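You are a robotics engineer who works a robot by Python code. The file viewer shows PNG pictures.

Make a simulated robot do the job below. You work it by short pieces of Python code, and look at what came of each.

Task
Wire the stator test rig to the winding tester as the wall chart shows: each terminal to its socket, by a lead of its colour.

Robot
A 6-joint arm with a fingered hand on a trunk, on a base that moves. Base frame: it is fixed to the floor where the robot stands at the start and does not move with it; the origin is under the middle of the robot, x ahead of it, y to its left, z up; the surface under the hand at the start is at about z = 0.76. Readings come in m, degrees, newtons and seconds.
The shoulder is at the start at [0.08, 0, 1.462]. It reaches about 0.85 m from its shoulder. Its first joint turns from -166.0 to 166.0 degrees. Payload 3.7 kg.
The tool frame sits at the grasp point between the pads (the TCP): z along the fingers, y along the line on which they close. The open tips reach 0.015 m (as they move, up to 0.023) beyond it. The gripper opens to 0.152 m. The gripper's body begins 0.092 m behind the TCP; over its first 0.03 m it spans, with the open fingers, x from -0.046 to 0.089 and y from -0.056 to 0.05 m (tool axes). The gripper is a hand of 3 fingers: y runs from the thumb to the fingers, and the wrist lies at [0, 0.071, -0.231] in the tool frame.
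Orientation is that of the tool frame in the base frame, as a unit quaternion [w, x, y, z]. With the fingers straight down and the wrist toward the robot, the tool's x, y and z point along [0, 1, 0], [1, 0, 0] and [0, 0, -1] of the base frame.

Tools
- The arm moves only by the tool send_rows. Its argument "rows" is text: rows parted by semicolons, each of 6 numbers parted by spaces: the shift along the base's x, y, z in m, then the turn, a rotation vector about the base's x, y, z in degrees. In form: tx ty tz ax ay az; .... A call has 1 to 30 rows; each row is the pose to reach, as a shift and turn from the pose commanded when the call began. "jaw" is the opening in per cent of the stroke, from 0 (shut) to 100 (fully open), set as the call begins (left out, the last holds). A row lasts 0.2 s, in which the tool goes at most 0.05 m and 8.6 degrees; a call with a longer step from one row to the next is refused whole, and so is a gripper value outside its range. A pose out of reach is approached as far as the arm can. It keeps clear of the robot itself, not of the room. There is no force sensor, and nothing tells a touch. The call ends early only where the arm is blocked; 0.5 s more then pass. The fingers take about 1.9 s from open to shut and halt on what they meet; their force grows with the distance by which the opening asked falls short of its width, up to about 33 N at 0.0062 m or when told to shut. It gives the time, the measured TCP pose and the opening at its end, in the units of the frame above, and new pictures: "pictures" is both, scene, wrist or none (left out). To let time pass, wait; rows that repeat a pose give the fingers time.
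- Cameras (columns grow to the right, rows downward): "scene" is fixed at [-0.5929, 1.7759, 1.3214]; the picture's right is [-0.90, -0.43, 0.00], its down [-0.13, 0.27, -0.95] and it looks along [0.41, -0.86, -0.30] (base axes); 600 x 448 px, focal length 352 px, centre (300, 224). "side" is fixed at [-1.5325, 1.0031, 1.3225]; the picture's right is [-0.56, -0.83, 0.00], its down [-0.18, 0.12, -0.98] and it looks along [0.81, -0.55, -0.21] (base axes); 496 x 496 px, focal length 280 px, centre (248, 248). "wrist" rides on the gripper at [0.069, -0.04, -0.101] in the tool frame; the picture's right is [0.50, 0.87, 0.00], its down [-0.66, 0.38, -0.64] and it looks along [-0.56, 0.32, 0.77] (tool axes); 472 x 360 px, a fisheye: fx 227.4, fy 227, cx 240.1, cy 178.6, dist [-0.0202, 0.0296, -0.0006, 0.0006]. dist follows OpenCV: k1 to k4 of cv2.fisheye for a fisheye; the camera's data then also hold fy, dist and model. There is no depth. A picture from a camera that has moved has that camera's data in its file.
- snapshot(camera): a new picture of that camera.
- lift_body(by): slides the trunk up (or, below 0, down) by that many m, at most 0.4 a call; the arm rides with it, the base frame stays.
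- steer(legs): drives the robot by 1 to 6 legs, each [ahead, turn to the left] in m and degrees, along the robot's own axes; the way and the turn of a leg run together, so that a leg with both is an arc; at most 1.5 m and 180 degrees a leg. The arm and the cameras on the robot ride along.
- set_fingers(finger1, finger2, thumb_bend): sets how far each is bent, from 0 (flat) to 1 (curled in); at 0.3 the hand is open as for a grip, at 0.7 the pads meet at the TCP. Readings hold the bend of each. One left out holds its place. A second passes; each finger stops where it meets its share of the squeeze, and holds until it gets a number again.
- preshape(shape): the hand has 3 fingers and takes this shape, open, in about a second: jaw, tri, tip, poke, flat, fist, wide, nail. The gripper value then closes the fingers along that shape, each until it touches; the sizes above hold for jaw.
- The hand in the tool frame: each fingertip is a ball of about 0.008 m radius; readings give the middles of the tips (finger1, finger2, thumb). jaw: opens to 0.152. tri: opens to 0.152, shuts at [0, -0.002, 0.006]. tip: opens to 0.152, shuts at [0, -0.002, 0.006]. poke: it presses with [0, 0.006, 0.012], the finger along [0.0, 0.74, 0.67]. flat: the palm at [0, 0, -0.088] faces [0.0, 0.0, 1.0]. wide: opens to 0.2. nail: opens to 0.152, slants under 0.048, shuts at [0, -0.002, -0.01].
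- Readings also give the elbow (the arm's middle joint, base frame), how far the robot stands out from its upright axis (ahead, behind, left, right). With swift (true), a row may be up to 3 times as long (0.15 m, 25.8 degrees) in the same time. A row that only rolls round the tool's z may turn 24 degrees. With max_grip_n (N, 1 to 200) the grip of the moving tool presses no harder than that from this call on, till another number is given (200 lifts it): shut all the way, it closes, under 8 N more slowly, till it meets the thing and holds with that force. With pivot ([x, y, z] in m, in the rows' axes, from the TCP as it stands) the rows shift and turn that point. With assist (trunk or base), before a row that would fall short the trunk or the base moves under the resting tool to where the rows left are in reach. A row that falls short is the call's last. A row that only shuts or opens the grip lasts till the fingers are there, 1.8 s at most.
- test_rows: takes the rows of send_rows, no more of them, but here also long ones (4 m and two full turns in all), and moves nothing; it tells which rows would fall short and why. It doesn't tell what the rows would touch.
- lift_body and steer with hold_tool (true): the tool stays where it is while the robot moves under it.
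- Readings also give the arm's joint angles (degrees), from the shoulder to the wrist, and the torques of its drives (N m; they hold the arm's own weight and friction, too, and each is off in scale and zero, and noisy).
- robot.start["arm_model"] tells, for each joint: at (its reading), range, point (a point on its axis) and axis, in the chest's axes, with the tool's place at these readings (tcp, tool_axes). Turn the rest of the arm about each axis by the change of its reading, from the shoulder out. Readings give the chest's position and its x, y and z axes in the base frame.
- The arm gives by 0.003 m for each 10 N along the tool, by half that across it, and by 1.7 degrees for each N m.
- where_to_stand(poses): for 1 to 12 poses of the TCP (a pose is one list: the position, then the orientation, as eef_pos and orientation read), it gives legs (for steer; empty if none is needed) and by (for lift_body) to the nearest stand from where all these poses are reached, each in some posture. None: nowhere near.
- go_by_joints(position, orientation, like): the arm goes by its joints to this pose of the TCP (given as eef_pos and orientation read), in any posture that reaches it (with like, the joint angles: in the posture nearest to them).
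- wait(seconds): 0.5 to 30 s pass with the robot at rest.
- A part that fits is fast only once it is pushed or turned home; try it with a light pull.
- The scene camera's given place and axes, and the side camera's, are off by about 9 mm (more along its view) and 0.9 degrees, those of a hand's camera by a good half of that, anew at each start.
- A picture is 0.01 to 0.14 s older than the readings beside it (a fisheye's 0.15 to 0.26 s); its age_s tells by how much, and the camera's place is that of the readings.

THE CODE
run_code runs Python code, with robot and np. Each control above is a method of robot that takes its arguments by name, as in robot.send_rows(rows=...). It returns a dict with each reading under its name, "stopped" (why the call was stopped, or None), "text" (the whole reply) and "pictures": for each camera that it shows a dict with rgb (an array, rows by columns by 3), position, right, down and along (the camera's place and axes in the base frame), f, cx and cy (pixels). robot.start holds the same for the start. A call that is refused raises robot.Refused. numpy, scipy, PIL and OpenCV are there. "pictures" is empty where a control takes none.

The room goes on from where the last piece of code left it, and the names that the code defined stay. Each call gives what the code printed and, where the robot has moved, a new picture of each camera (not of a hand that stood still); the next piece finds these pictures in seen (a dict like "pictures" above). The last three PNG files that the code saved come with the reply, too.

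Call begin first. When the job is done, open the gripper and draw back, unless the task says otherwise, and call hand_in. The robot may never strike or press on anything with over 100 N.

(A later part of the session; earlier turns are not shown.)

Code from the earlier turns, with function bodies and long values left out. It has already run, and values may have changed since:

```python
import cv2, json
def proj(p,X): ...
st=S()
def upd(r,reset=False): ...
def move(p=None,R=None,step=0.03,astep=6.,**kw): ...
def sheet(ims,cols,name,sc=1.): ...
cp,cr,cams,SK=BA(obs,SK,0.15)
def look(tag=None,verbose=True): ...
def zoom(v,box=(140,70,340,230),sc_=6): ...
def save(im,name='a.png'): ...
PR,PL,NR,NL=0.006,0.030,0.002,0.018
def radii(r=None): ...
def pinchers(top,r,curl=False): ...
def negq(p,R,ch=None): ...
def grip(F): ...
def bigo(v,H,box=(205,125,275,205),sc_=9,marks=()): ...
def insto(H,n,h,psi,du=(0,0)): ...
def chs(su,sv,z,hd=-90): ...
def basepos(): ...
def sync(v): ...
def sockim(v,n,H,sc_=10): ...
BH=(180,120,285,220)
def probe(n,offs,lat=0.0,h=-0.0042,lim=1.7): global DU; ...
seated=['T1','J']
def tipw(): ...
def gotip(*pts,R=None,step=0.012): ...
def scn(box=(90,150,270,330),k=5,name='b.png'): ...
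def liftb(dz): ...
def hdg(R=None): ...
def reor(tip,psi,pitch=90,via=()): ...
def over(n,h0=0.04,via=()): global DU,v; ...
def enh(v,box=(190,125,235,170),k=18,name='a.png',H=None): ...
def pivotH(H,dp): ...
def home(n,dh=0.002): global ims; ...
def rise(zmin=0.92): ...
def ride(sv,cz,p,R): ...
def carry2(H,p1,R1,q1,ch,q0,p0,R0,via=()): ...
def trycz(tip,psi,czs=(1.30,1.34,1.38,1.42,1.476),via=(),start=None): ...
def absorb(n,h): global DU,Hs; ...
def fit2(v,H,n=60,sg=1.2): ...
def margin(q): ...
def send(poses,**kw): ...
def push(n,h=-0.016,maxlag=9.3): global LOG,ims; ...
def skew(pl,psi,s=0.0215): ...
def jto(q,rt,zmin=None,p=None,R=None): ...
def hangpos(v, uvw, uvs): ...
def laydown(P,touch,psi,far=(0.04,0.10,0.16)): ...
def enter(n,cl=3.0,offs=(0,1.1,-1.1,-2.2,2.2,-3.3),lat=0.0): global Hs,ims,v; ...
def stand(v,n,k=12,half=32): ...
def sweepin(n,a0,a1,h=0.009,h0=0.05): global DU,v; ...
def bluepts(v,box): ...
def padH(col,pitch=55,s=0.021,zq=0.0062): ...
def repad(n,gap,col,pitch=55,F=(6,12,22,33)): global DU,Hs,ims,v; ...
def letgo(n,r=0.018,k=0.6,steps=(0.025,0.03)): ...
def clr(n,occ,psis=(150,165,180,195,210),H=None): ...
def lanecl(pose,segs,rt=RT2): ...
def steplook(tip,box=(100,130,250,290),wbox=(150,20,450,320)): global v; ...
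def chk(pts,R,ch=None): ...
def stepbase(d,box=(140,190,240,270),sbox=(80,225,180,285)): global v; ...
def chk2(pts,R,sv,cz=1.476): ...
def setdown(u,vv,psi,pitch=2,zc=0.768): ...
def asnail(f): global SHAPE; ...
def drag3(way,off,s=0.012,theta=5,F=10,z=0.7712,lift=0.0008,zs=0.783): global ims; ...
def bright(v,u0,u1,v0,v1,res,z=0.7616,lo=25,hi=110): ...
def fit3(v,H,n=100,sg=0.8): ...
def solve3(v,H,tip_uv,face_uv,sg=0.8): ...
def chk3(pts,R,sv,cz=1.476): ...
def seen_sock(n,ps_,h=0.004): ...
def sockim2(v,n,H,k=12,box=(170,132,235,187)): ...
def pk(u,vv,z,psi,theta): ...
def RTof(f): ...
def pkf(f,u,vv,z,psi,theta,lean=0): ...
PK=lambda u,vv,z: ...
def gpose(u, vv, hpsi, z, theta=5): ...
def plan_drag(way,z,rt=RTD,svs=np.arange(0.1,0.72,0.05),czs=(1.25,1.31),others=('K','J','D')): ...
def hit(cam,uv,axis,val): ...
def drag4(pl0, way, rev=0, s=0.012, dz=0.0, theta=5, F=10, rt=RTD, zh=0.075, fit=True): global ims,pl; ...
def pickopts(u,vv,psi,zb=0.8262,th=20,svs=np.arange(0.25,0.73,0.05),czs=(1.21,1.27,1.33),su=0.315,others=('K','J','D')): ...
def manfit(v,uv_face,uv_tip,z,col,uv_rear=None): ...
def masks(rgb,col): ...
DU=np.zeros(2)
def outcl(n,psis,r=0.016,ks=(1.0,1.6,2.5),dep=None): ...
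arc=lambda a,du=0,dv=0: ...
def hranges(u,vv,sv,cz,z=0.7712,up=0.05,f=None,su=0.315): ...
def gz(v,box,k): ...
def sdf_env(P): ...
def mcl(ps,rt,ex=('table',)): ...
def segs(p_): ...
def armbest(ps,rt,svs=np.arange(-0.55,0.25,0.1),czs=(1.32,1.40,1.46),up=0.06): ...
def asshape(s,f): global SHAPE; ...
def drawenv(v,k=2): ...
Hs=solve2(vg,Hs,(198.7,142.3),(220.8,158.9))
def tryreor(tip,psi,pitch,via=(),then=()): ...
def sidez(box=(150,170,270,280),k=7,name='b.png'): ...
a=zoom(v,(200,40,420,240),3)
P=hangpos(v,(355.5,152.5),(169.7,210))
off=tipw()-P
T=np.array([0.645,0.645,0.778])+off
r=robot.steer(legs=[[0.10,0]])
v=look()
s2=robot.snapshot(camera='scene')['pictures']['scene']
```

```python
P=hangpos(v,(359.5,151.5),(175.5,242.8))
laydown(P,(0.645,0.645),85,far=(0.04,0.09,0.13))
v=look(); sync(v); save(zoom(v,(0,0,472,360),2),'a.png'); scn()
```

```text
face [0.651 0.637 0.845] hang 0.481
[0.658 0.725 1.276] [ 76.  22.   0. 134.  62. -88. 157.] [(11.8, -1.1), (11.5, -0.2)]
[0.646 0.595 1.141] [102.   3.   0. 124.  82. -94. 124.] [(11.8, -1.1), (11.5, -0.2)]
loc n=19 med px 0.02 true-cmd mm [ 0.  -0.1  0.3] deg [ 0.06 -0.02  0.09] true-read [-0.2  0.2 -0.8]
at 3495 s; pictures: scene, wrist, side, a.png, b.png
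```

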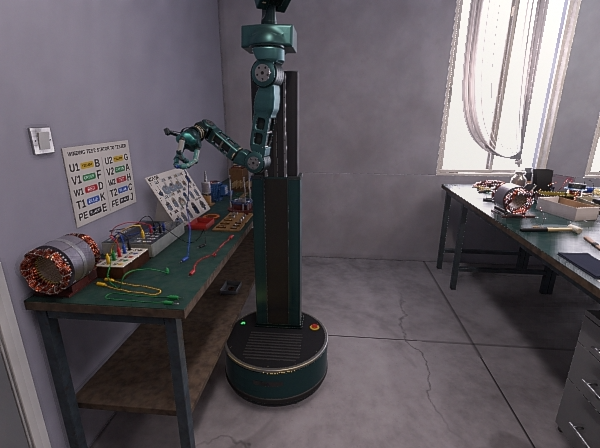

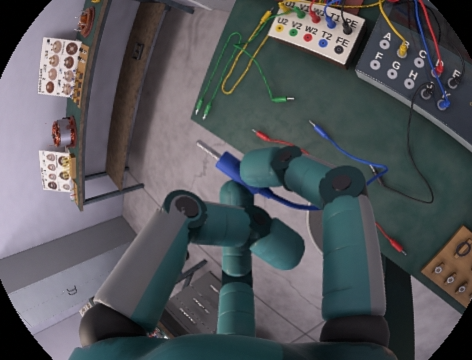

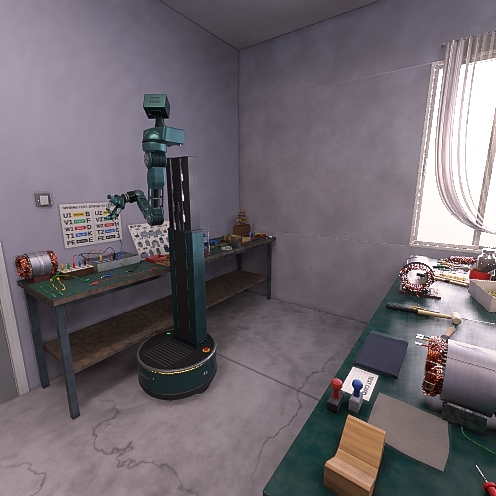

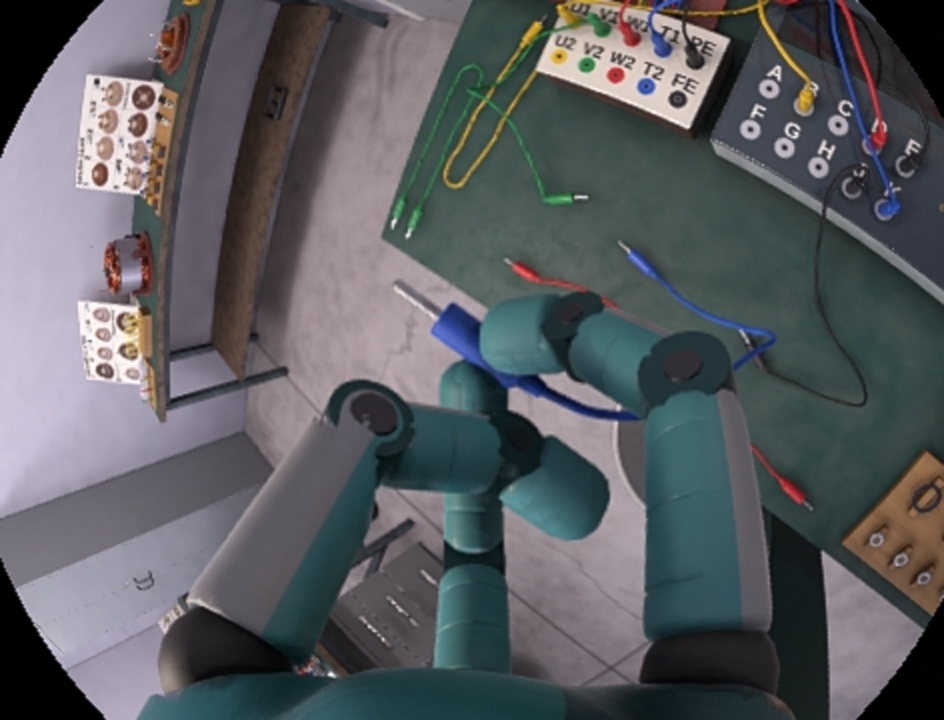

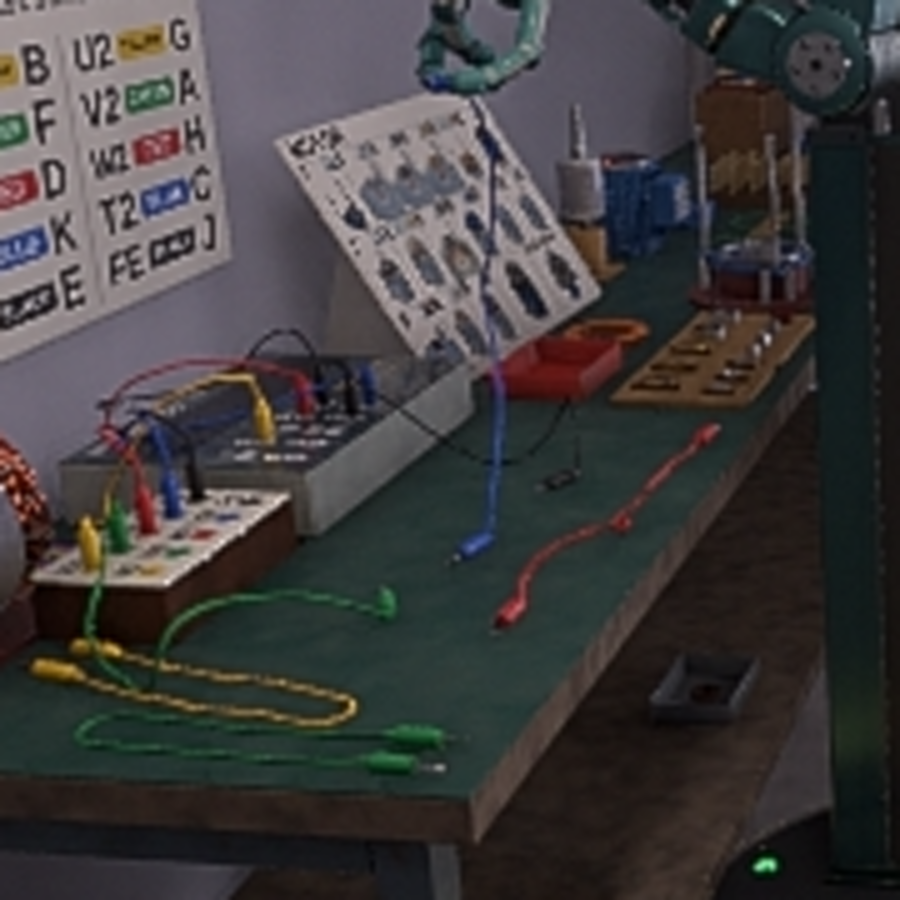

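```python
gotip((0.68,0.56,1.10),step=0.008); liftb(-0.07)
print(tryreor((0.80,0.525,0.92),180,90))
reor((0.80,0.525,0.92),180)
v=look()
if v['nf']>=5: sync(v)
H2=fit2(v,Hs); H3=fit3(v,Hs)
sheet([bigo(v,H2,BH,6),bigo(v,H3,BH,6)],2,'a.png'); scn()
```

```text
[0.68 0.56 1.1 ] [107.   7.   0. 109.  84. -97. 113.] [(11.8, -1.1), (11.5, -0.2)]
chest 1.405 [0.681 0.561 1.032] [(11.8, -1.1), (11.5, -0.2)]
{'margin': np.float64(16.0), 'jump': np.float64(4.1), 'q': array([ 73.,   4.,   0., 105.,  -4., -85.,  14.]), 'cl': {'arm': (0.267, 'table'), 'fing': (0.114, 'tester'), 'body': (0.156, 'tester')}}
[0.8   0.525 0.92 ] [ 73.   4.   0. 105.  -4. -85.  14.] [(11.8, -1.1), (11.5, -0.2)]
loc n=11 med px 0.05 true-cmd mm [-0.7 -0.7 -1.9] deg [-0.18 -0.05  0.09] true-read [ 0.  -1.4  0.3]
held [-14.1  -0.   25.3  64.9  -0.7] 16 [(11.8, -1.1), (11.5, -0.2)]
prior [ 0.2 -1.3] held [-14.2   0.2  25.3  65.   -1.5] 16
at 3506 s; pictures: scene, wrist, side, a.png, b.png
```

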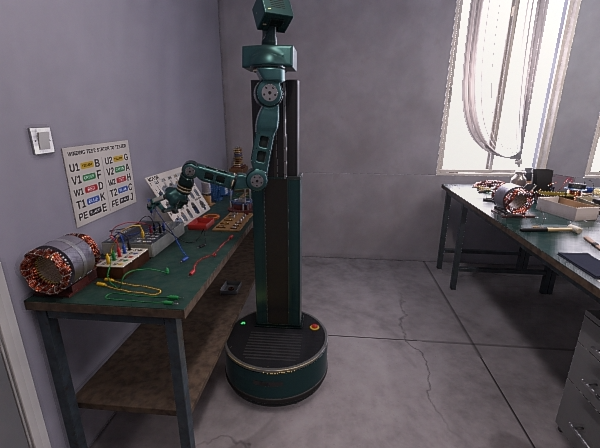

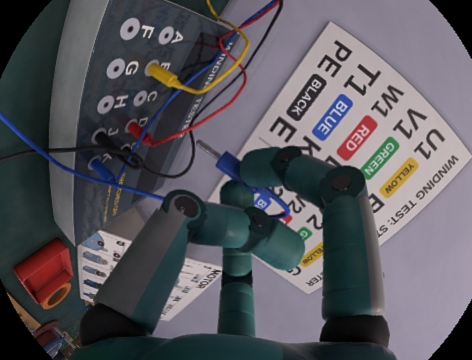

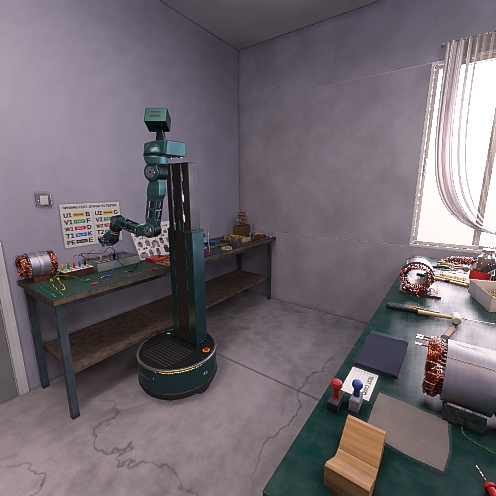

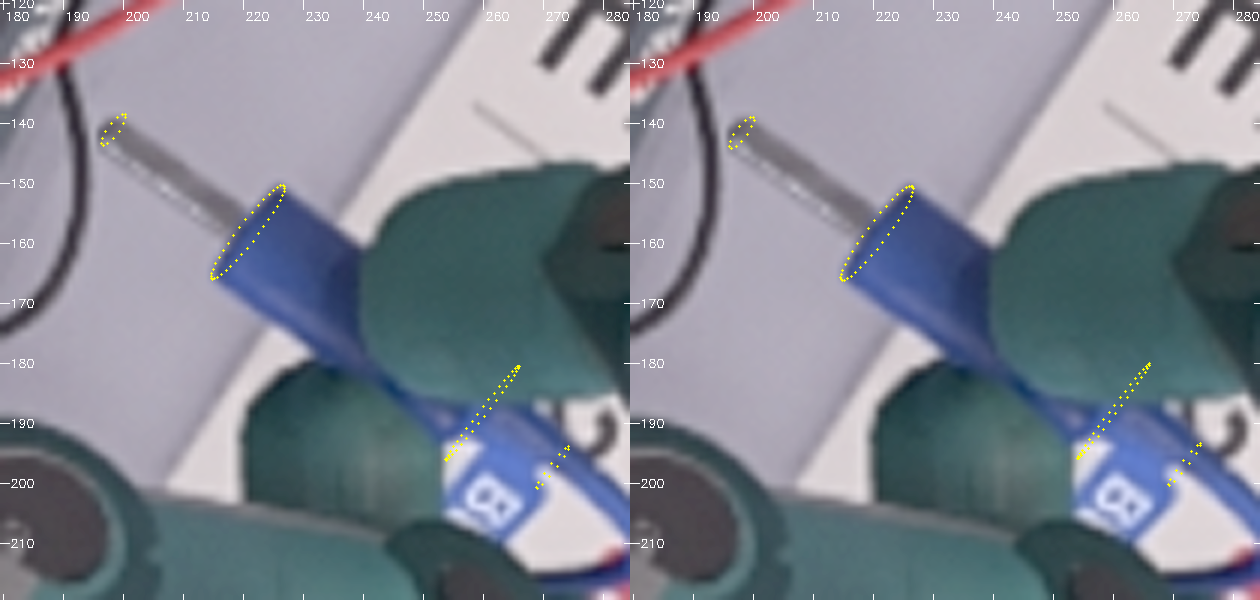

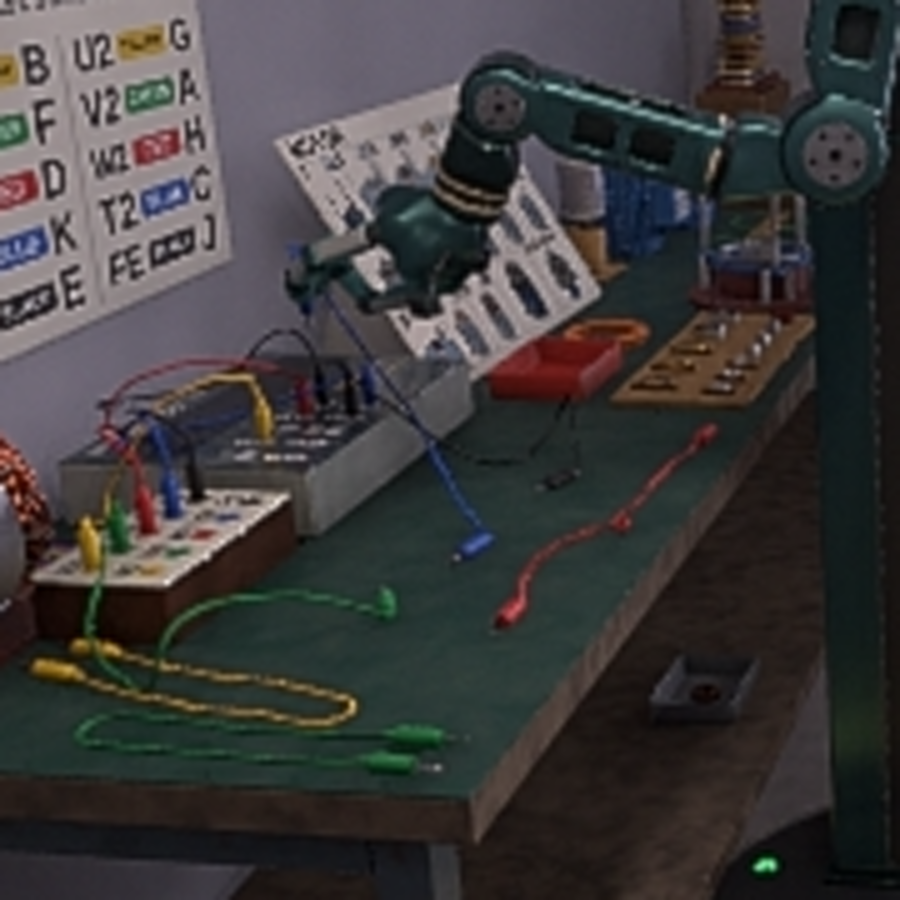

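```python
Hs=solve3(v,H3,(197.9,141.9),(220.6,158.6))
PSI=178; over('C',0.05); save(zoom(v,(100,0,400,260),3),'b.png')
```

```text
held [-14.1   0.2  25.   65.6  -1.4]
11 {'margin': np.float64(32.0), 'jump': np.float64(6.7), 'q': array([ 79.,  11.,   0.,  71.,  -4., -57.,  12.]), 'cl': {'arm': (0.167, 'tester'), 'fing': (0.004, 'tester'), 'body': (0.042, 'tester')}}
loc n=11 med px 0.06 true-cmd mm [ 0.3  0.2 -0.1] deg [-0.09  0.02 -0.03] true-read [ 0.4 -0.9  0.6]
[(11.8, -1.1), (11.5, -0.2), (-29.3, -41.9)]
loc n=10 med px 0.05 true-cmd mm [0.8 0.2 0.2] deg [-0.09  0.06 -0.03] true-read [-0.7 -0.8 -0.5]
at 3510 s; pictures: scene, wrist, side, a.png, b.png
```

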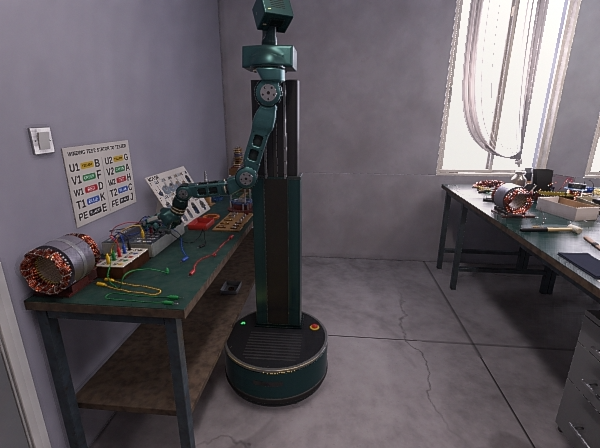

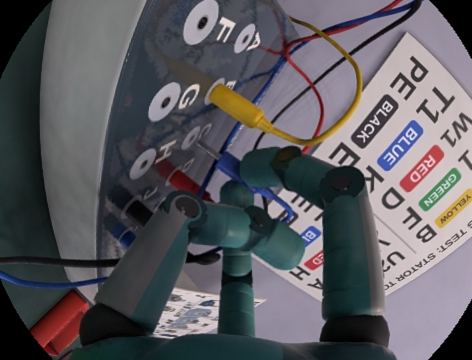

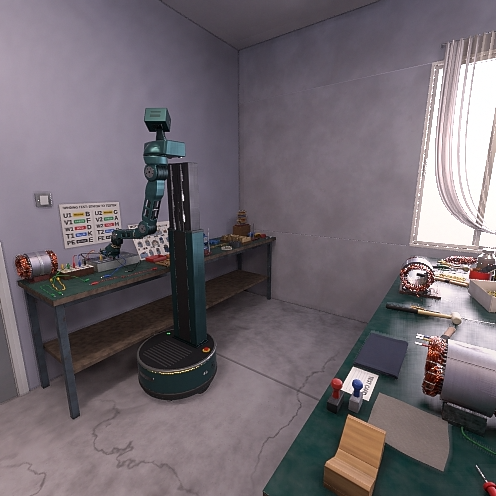

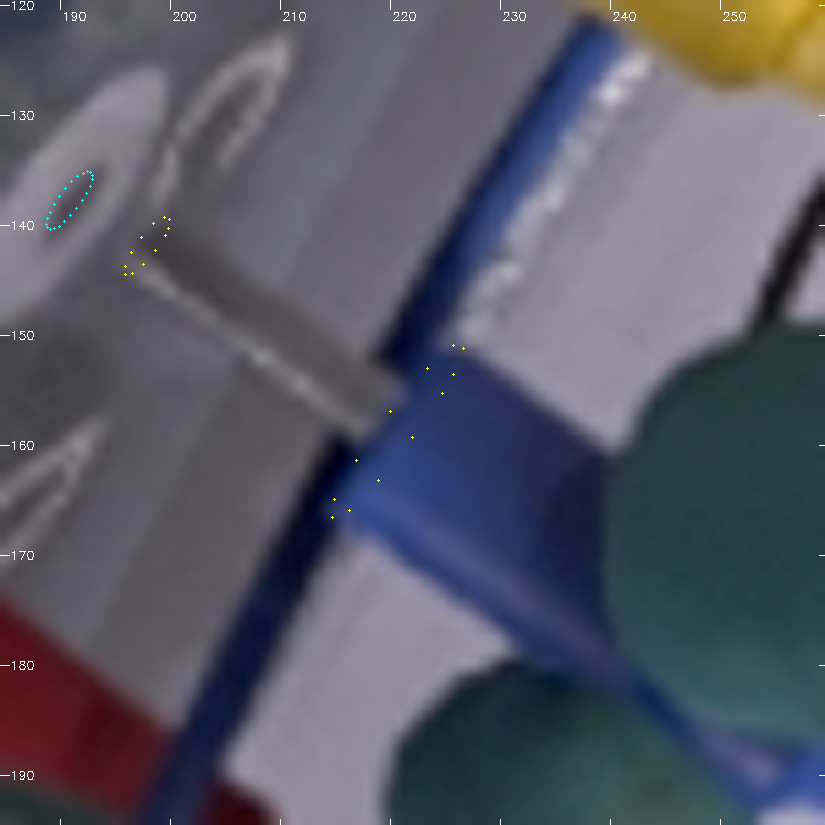

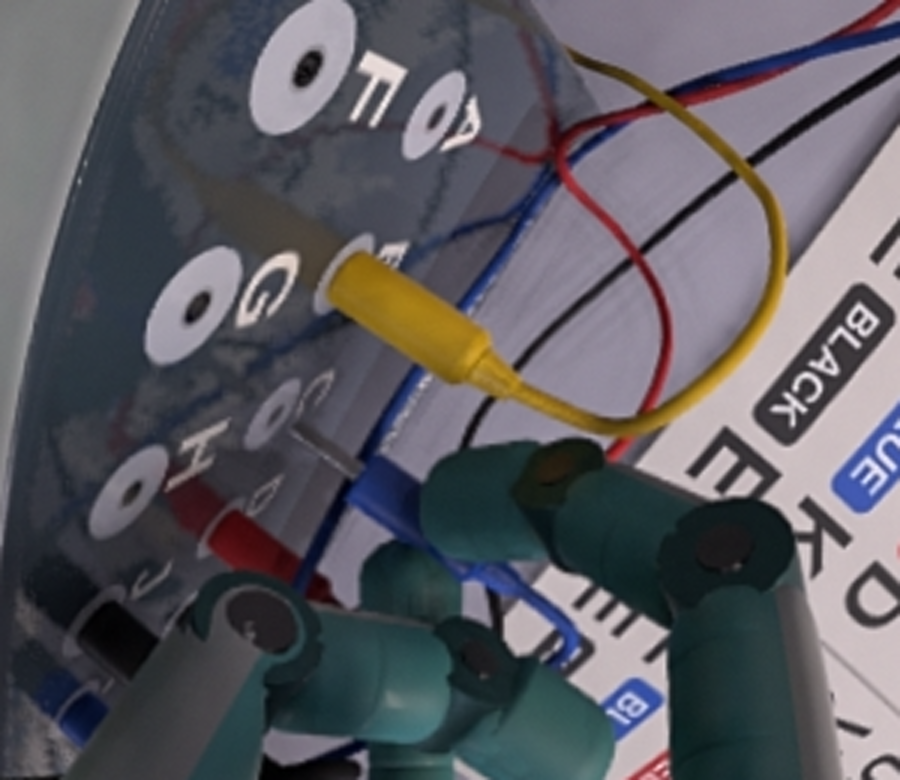

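```python
v=probe('C',(0,1.1,-1.1,2.2,-2.2)); print(DU,radii()[:2])
save(sockim(v,'C',Hs,11),'a.png')
```

```text
off 0 [ 0.4 -0.   3.7] 8 6.01
off 1.1 [ 0.7 -0.5  3.5] 8 6.43
off -1.1 [1.4 0.5 3.7] 8 5.61
off 2.2 [-0.2 -0.4  0.3] 8 9.67
[ 0.00186357 -0.00116924] [(11.8, -1.1), (11.5, -0.2)]
at 3526 s; pictures: scene, wrist, side, a.png
```

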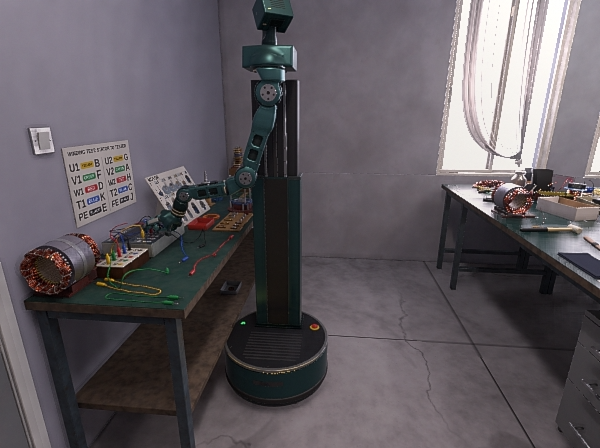

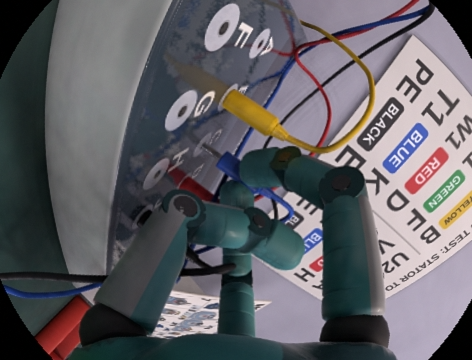

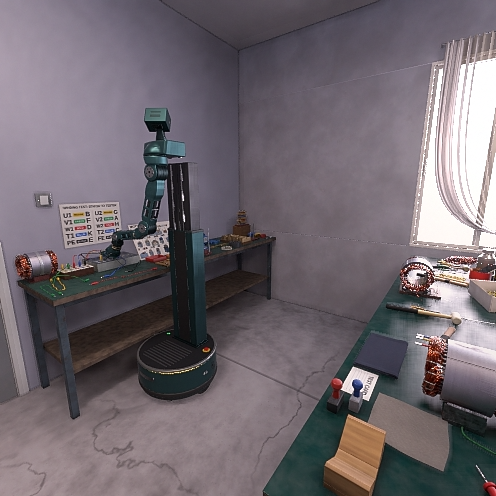

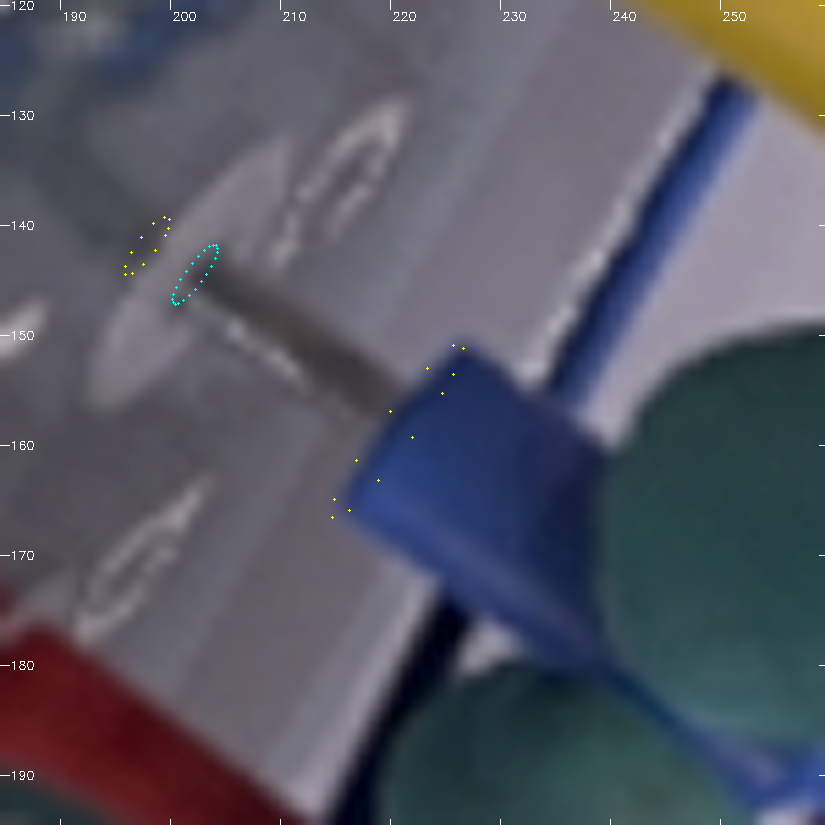

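```python
enter('C',cl=2,offs=()); clr('C',seated,(174,177,180,183)); v=look(); save(zoom(v,(100,20,380,260),3),'b.png')
```

```text
absorbed [-14.3   0.   24.4  68.4   0.4]
-0.008 [0.6 0.  1.6] 6 [8.07, 0.16, 3.55] [(11.8, -1.1), (11.5, -0.2), (-29.3, -41.9)]
-0.012 [ 0.3 -0.3  0.1] 8 [9.67, -0.82, 4.22] [(9.6, -0.9), (12.0, 1.0), (-29.3, -41.9)]
[-12.6   0.   28.7  50.4   0.3] {'tester': 4}
C 174 {'J': np.float64(9.6), 'B': np.float64(-3.5), 'D': np.float64(3.7)} {'tester': 4}
C 177 {'J': np.float64(11.7), 'B': np.float64(-1.8), 'D': np.float64(2.0)} {'tester': 4}
C 180 {'B': np.float64(-0.1), 'D': np.float64(0.3)} {'tester': 4}
C 183 {'B': np.float64(1.6), 'D': np.float64(-1.4)} {'tester': 4}
loc n=8 med px 0.06 true-cmd mm [ 0.3 -0.3  0.1] deg [ 0.28 -0.04 -0.04] true-read [-0.5 -1.3  1.3]
at 3535 s; pictures: scene, wrist, side, a.png, b.png
```

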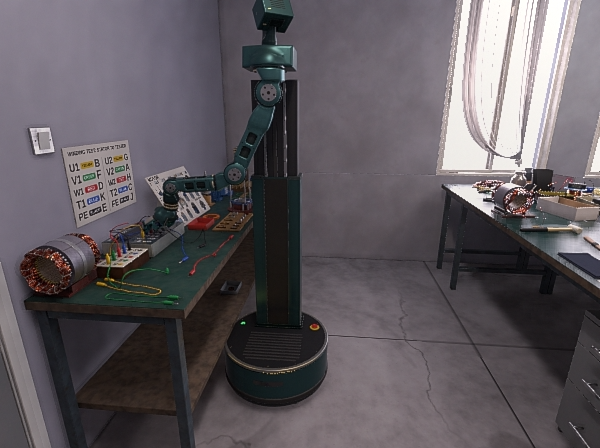

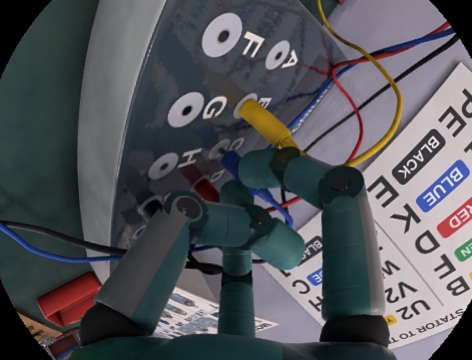

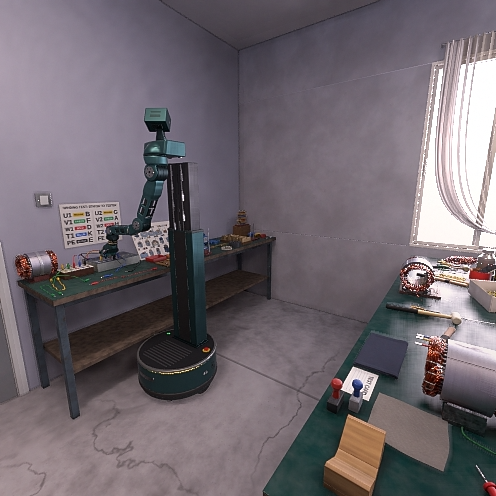

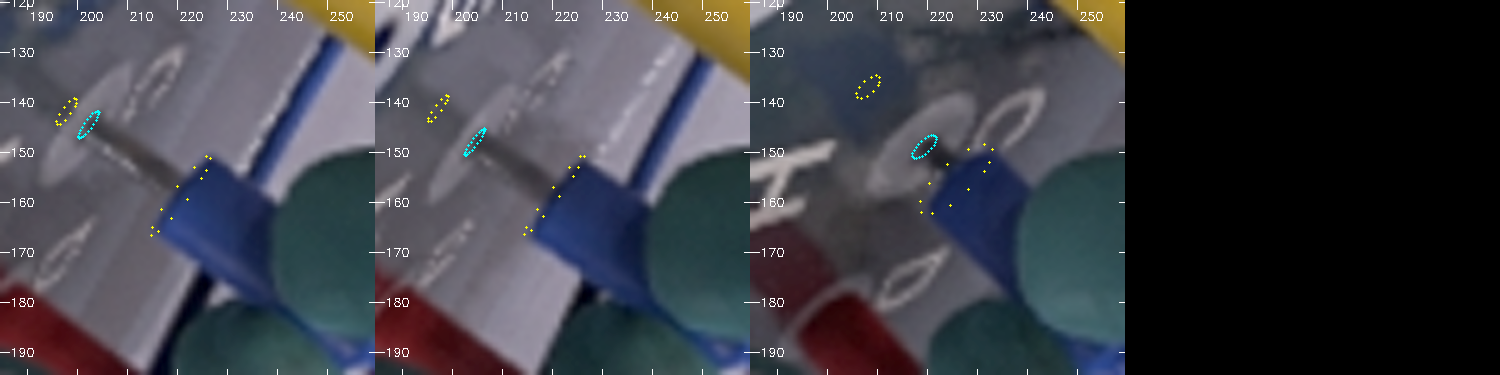

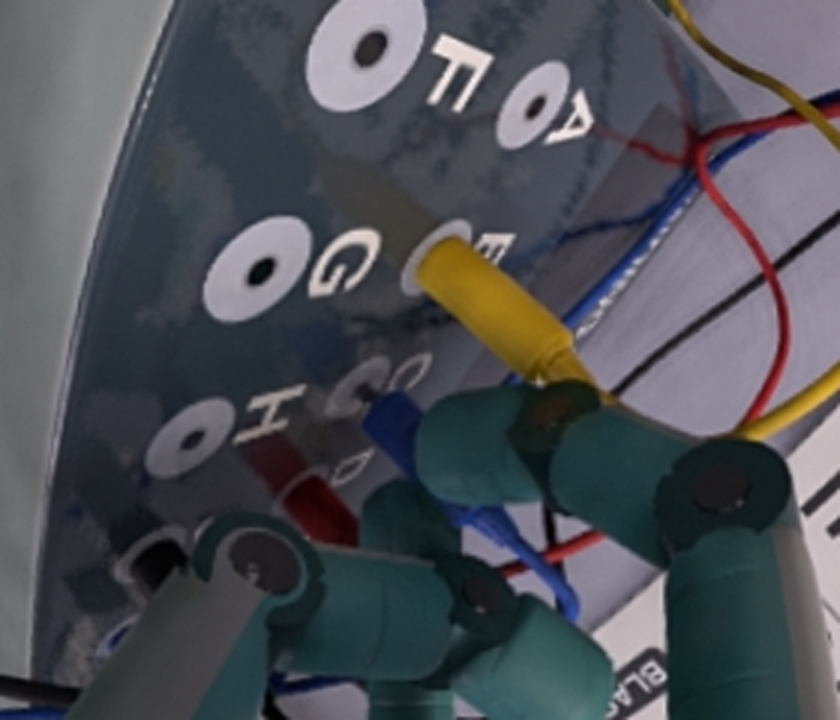

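```python
PSI=179.5; move(*insto(Hs,'C',-0.012,PSI,DU),step=0.002,astep=2); push('C',h=-0.015)
```

```text
-0.0150 lag [ 0.5 -0.3  2.6] depth -12.4 nf 8 tq 8.2 [(9.6, -0.9), (12.0, 1.0)]
-0.0170 lag [ 0.6 -0.2  4. ] depth -13.0 nf 8 tq 6.9 [(9.6, -0.9), (12.3, 0.9)]
-0.0190 lag [ 0.5 -0.2  4.5] depth -14.5 nf 8 tq 6.2 [(10.2, -1.1), (12.3, 0.9)]
-0.0210 lag [ 0.5 -0.1  5.7] depth -15.3 nf 8 tq 5.0 [(10.2, -1.1), (12.3, 0.9)]
-0.0230 lag [ 0.5 -0.   6.7] depth -16.3 nf 8 tq 5.0 [(10.2, -1.1), (12.3, 0.9)]
-0.0250 lag [0.4 0.1 7.6] depth -17.4 nf 8 tq 4.4 [(10.2, -1.1), (12.3, 0.9)]
-0.0270 lag [0.4 0.3 9.3] depth -17.7 nf 8 tq 4.1 [(10.2, -1.1), (12.7, -0.6)]
-0.0290 lag [ 0.2  0.6 10.6] depth -18.4 nf 8 tq 2.8 [(10.2, -1.1), (12.7, -0.6)]
NO CLICK
at 3544 s; pictures: scene, wrist, side, a.png
```

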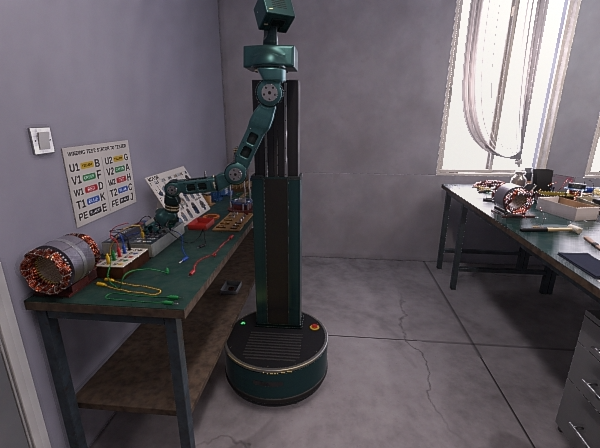

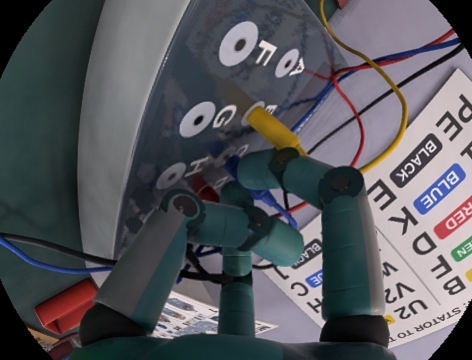

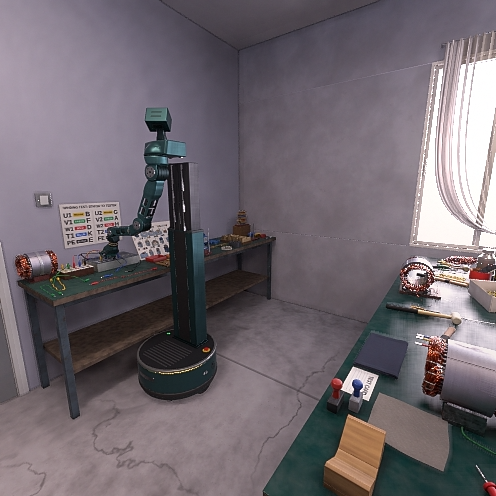

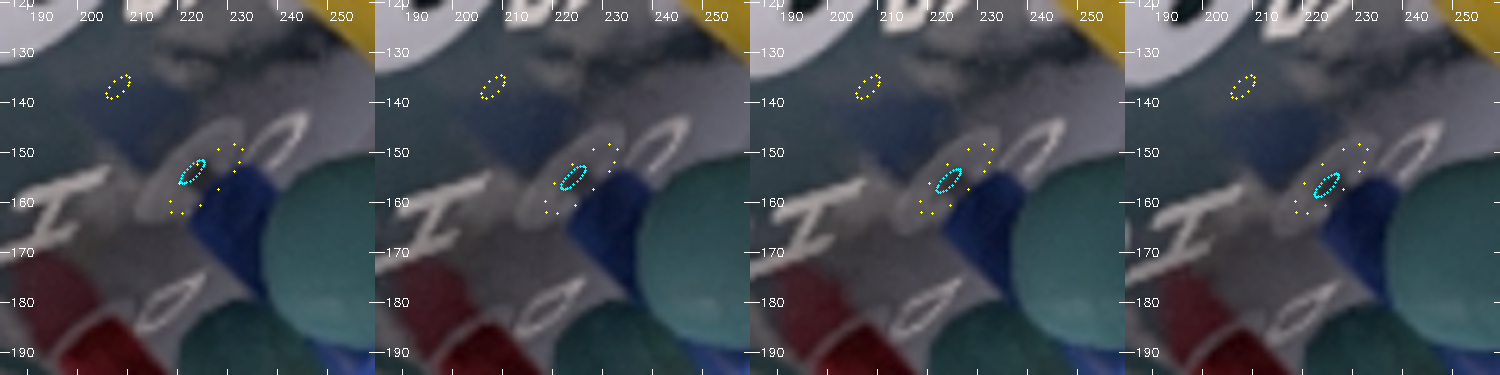

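```python
move(*insto(Hs,'C',-0.0175,PSI,DU),step=0.002); v=look(); print(radii())
def standg(v,n,gaps=(0,0.003,0.006),k=14,half=26):
    c=proj(v['cam'],SK[n]+[0,0,0.012]); box=(int(c[0])-half,int(c[1])-half,int(c[0])+half,int(c[1])+half); im=zoom(v,box,k).astype(np.float32)
    im=(255*np.clip(im/max(np.percentile(im,90),1),0,1)**0.8).astype(np.uint8).copy(); a=np.linspace(0,2*np.pi,30)
    for g,col in zip(gaps,((255,255,255),(255,255,0),(255,0,0))):
        for uv in proj(v['cam'],SK[n]+np.c_[PR*np.cos(a),PR*np.sin(a),g+0*a]): cv2.circle(im,tuple(int(round(t)) for t in (uv-box[:2]+0.5)*k-0.5),1,col,-1)
    return im
save(standg(v,'C'),'a.png')
for pit in (50,54,58,62):
    H_=padH('blue',pit); print(pit,H_['x'].round(1)); clr('C',seated,(177,180),H_)
```

```text
loc n=8 med px 0.07 true-cmd mm [-0.6  0.  -0.4] deg [ 0.33 -0.09  0.07] true-read [ 1.1 -1.2  0.6]
[(10.2, -1.1), (12.1, 0.7), (-28.9, -41.2)]
50 [-12.2   0.   31.6  50.    0. ]
C 177 {'B': np.float64(-2.0), 'D': np.float64(1.4)} {'tester': 7}
C 180 {'B': np.float64(-0.3), 'D': np.float64(-0.3)} {'tester': 7}
54 [-12.9   0.   30.8  54.    0. ]
C 177 {'J': np.float64(10.6), 'B': np.float64(-0.3), 'D': np.float64(3.0)} {'tester': 4}
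C 180 {'B': np.float64(1.4), 'D': np.float64(1.3)} {'tester': 4}
58 [-13.6   0.   29.8  58.    0. ]
C 177 {'J': np.float64(7.8), 'B': np.float64(1.2), 'D': np.float64(4.6)} {'tester': 0}
C 180 {'J': np.float64(10.0), 'B': np.float64(3.0), 'D': np.float64(2.9)} {'tester': 0}
62 [-14.2   0.   28.9  62.    0. ]
C 177 {'J': np.float64(4.9), 'B': np.float64(2.7), 'K': np.float64(11.3), 'D': np.float64(6.1)} {'tester': -3}
C 180 {'J': np.float64(7.2), 'B': np.float64(4.5), 'K': np.float64(11.0), 'D': np.float64(4.4)} {'tester': -3}
at 3546 s; pictures: scene, wrist, side, a.png
```

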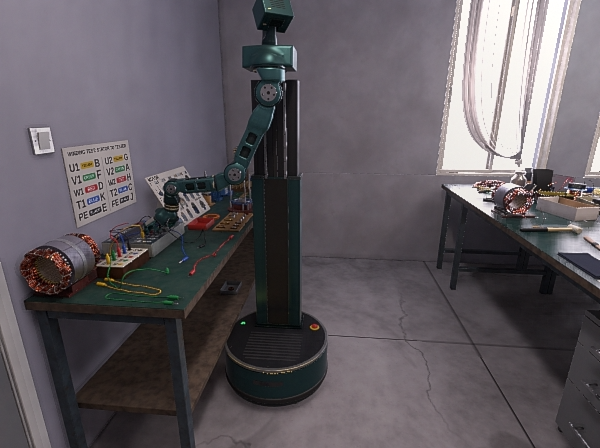

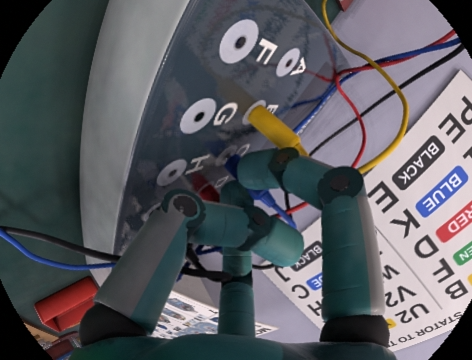

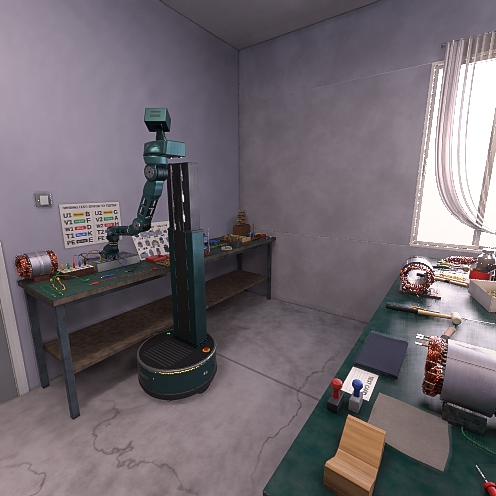

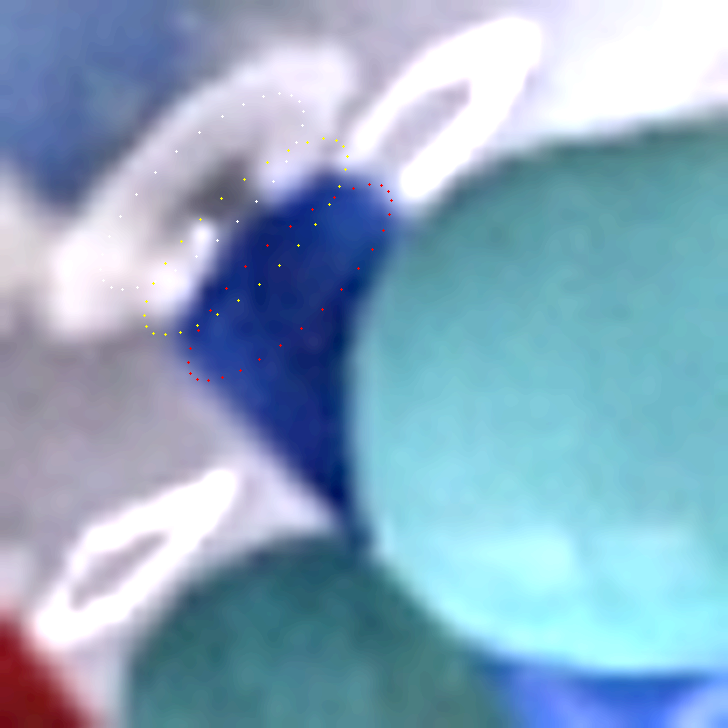

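```python
grip(200); pinchers('th',0.0155); PSI=180
repad('C',0.0052,'blue',pitch=55); print(radii())
push('C',h=-0.0165)
```

```text
{'tester': 2} {'J': np.float64(11.7), 'B': np.float64(1.8), 'K': np.float64(15.4), 'D': np.float64(1.7), 'E': np.float64(21.6)}
6 [(13.3, 7.1), (15.6, 5.5)] [0.7 0.4 0.2]
12 [(12.4, 6.2), (14.3, 5.4)] [0.8 0.4 0.3]
22 [(13.1, 5.5), (13.1, 5.4)] [0.8 0.4 0.3]
33 [(13.1, 5.5), (12.8, 4.4)] [0.8 0.2 0.4]
[(13.1, 5.5), (12.8, 4.4), (-30.2, -40.2)]
-0.0165 lag [1.1 0.3 3.3] depth -13.2 nf 8 tq 6.1 [(13.1, 5.5), (13.5, 5.4)]
-0.0185 lag [1.4 0.4 5. ] depth -13.5 nf 8 tq 5.1 [(13.1, 5.5), (13.5, 5.4)]
-0.0205 lag [1.8 0.5 6.5] depth -14.0 nf 8 tq 4.0 [(12.0, 5.7), (13.5, 5.4)]
-0.0225 lag [1.7 0.5 5.5] depth -17.0 nf 8 tq 4.9 [(12.0, 5.7), (13.5, 5.4)]
-0.0240 lag [1.6 0.4 6.3] depth -17.7 nf 8 tq 4.2 [(12.0, 5.7), (13.5, 5.4)]
click, bottomed
at 3565 s; pictures: scene, wrist, side, b.png, a.png
```

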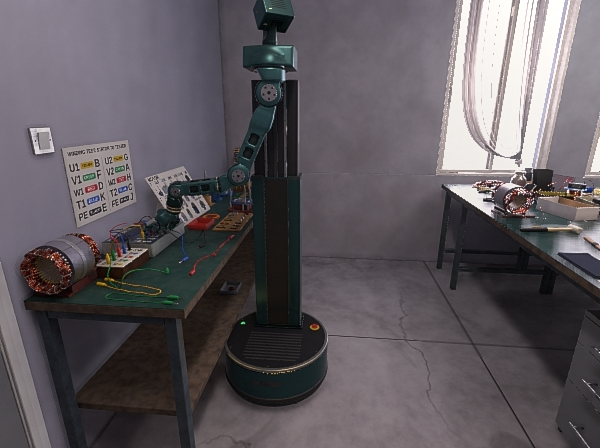

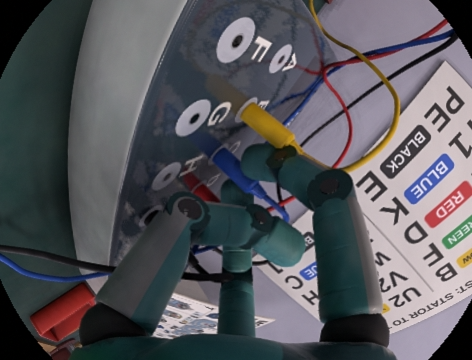

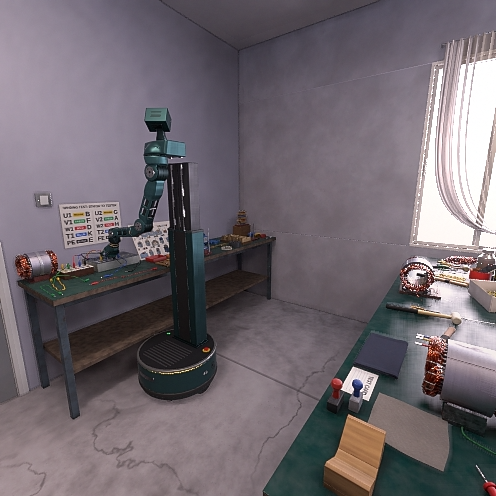

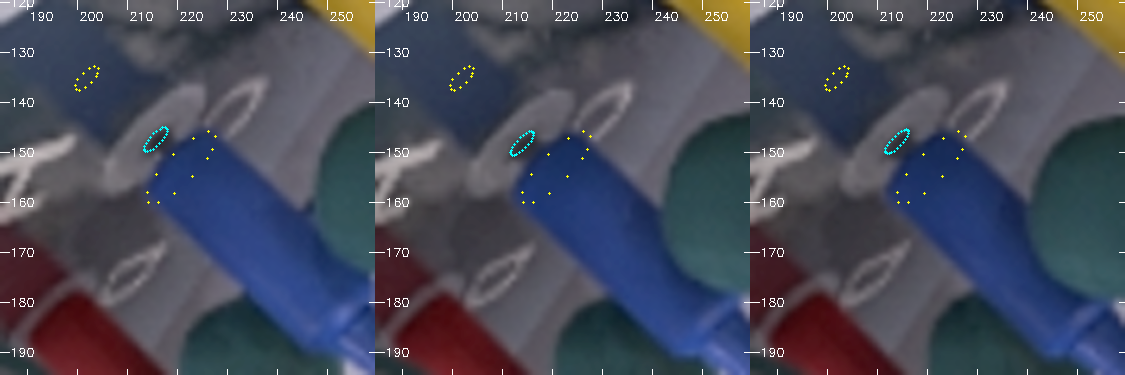

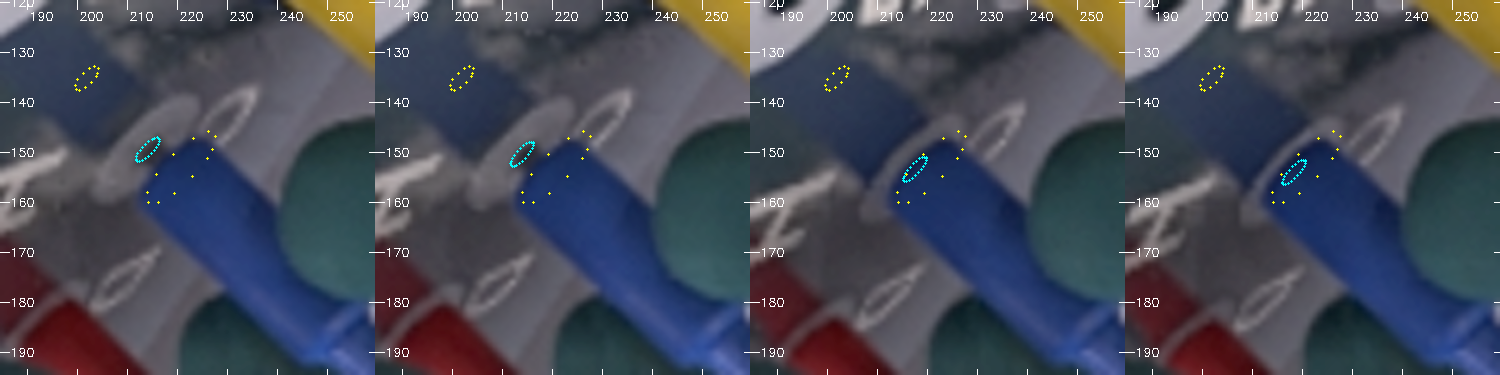

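```python
outcl('C',(180,),r=0.016,ks=(0.6,1.0,1.6,2.5))
v=look(verbose=False); save(standg(v,'C'),'a.png')
letgo('C',r=0.016,k=1.3,steps=(0.02,0.025)); scn(name='c.png')
```

```text
180 0.6 {'J': -1.5, 'B': 0.9, 'D': 0.8}
180 1.0 {'J': 3.7, 'B': 0.9, 'D': 0.8}
180 1.6 {'J': 8.9, 'B': 0.9, 'D': 0.8}
180 2.5 {'B': 0.9, 'D': 0.8}
at 3574 s; pictures: scene, wrist, side, a.png, b.png, c.png
```

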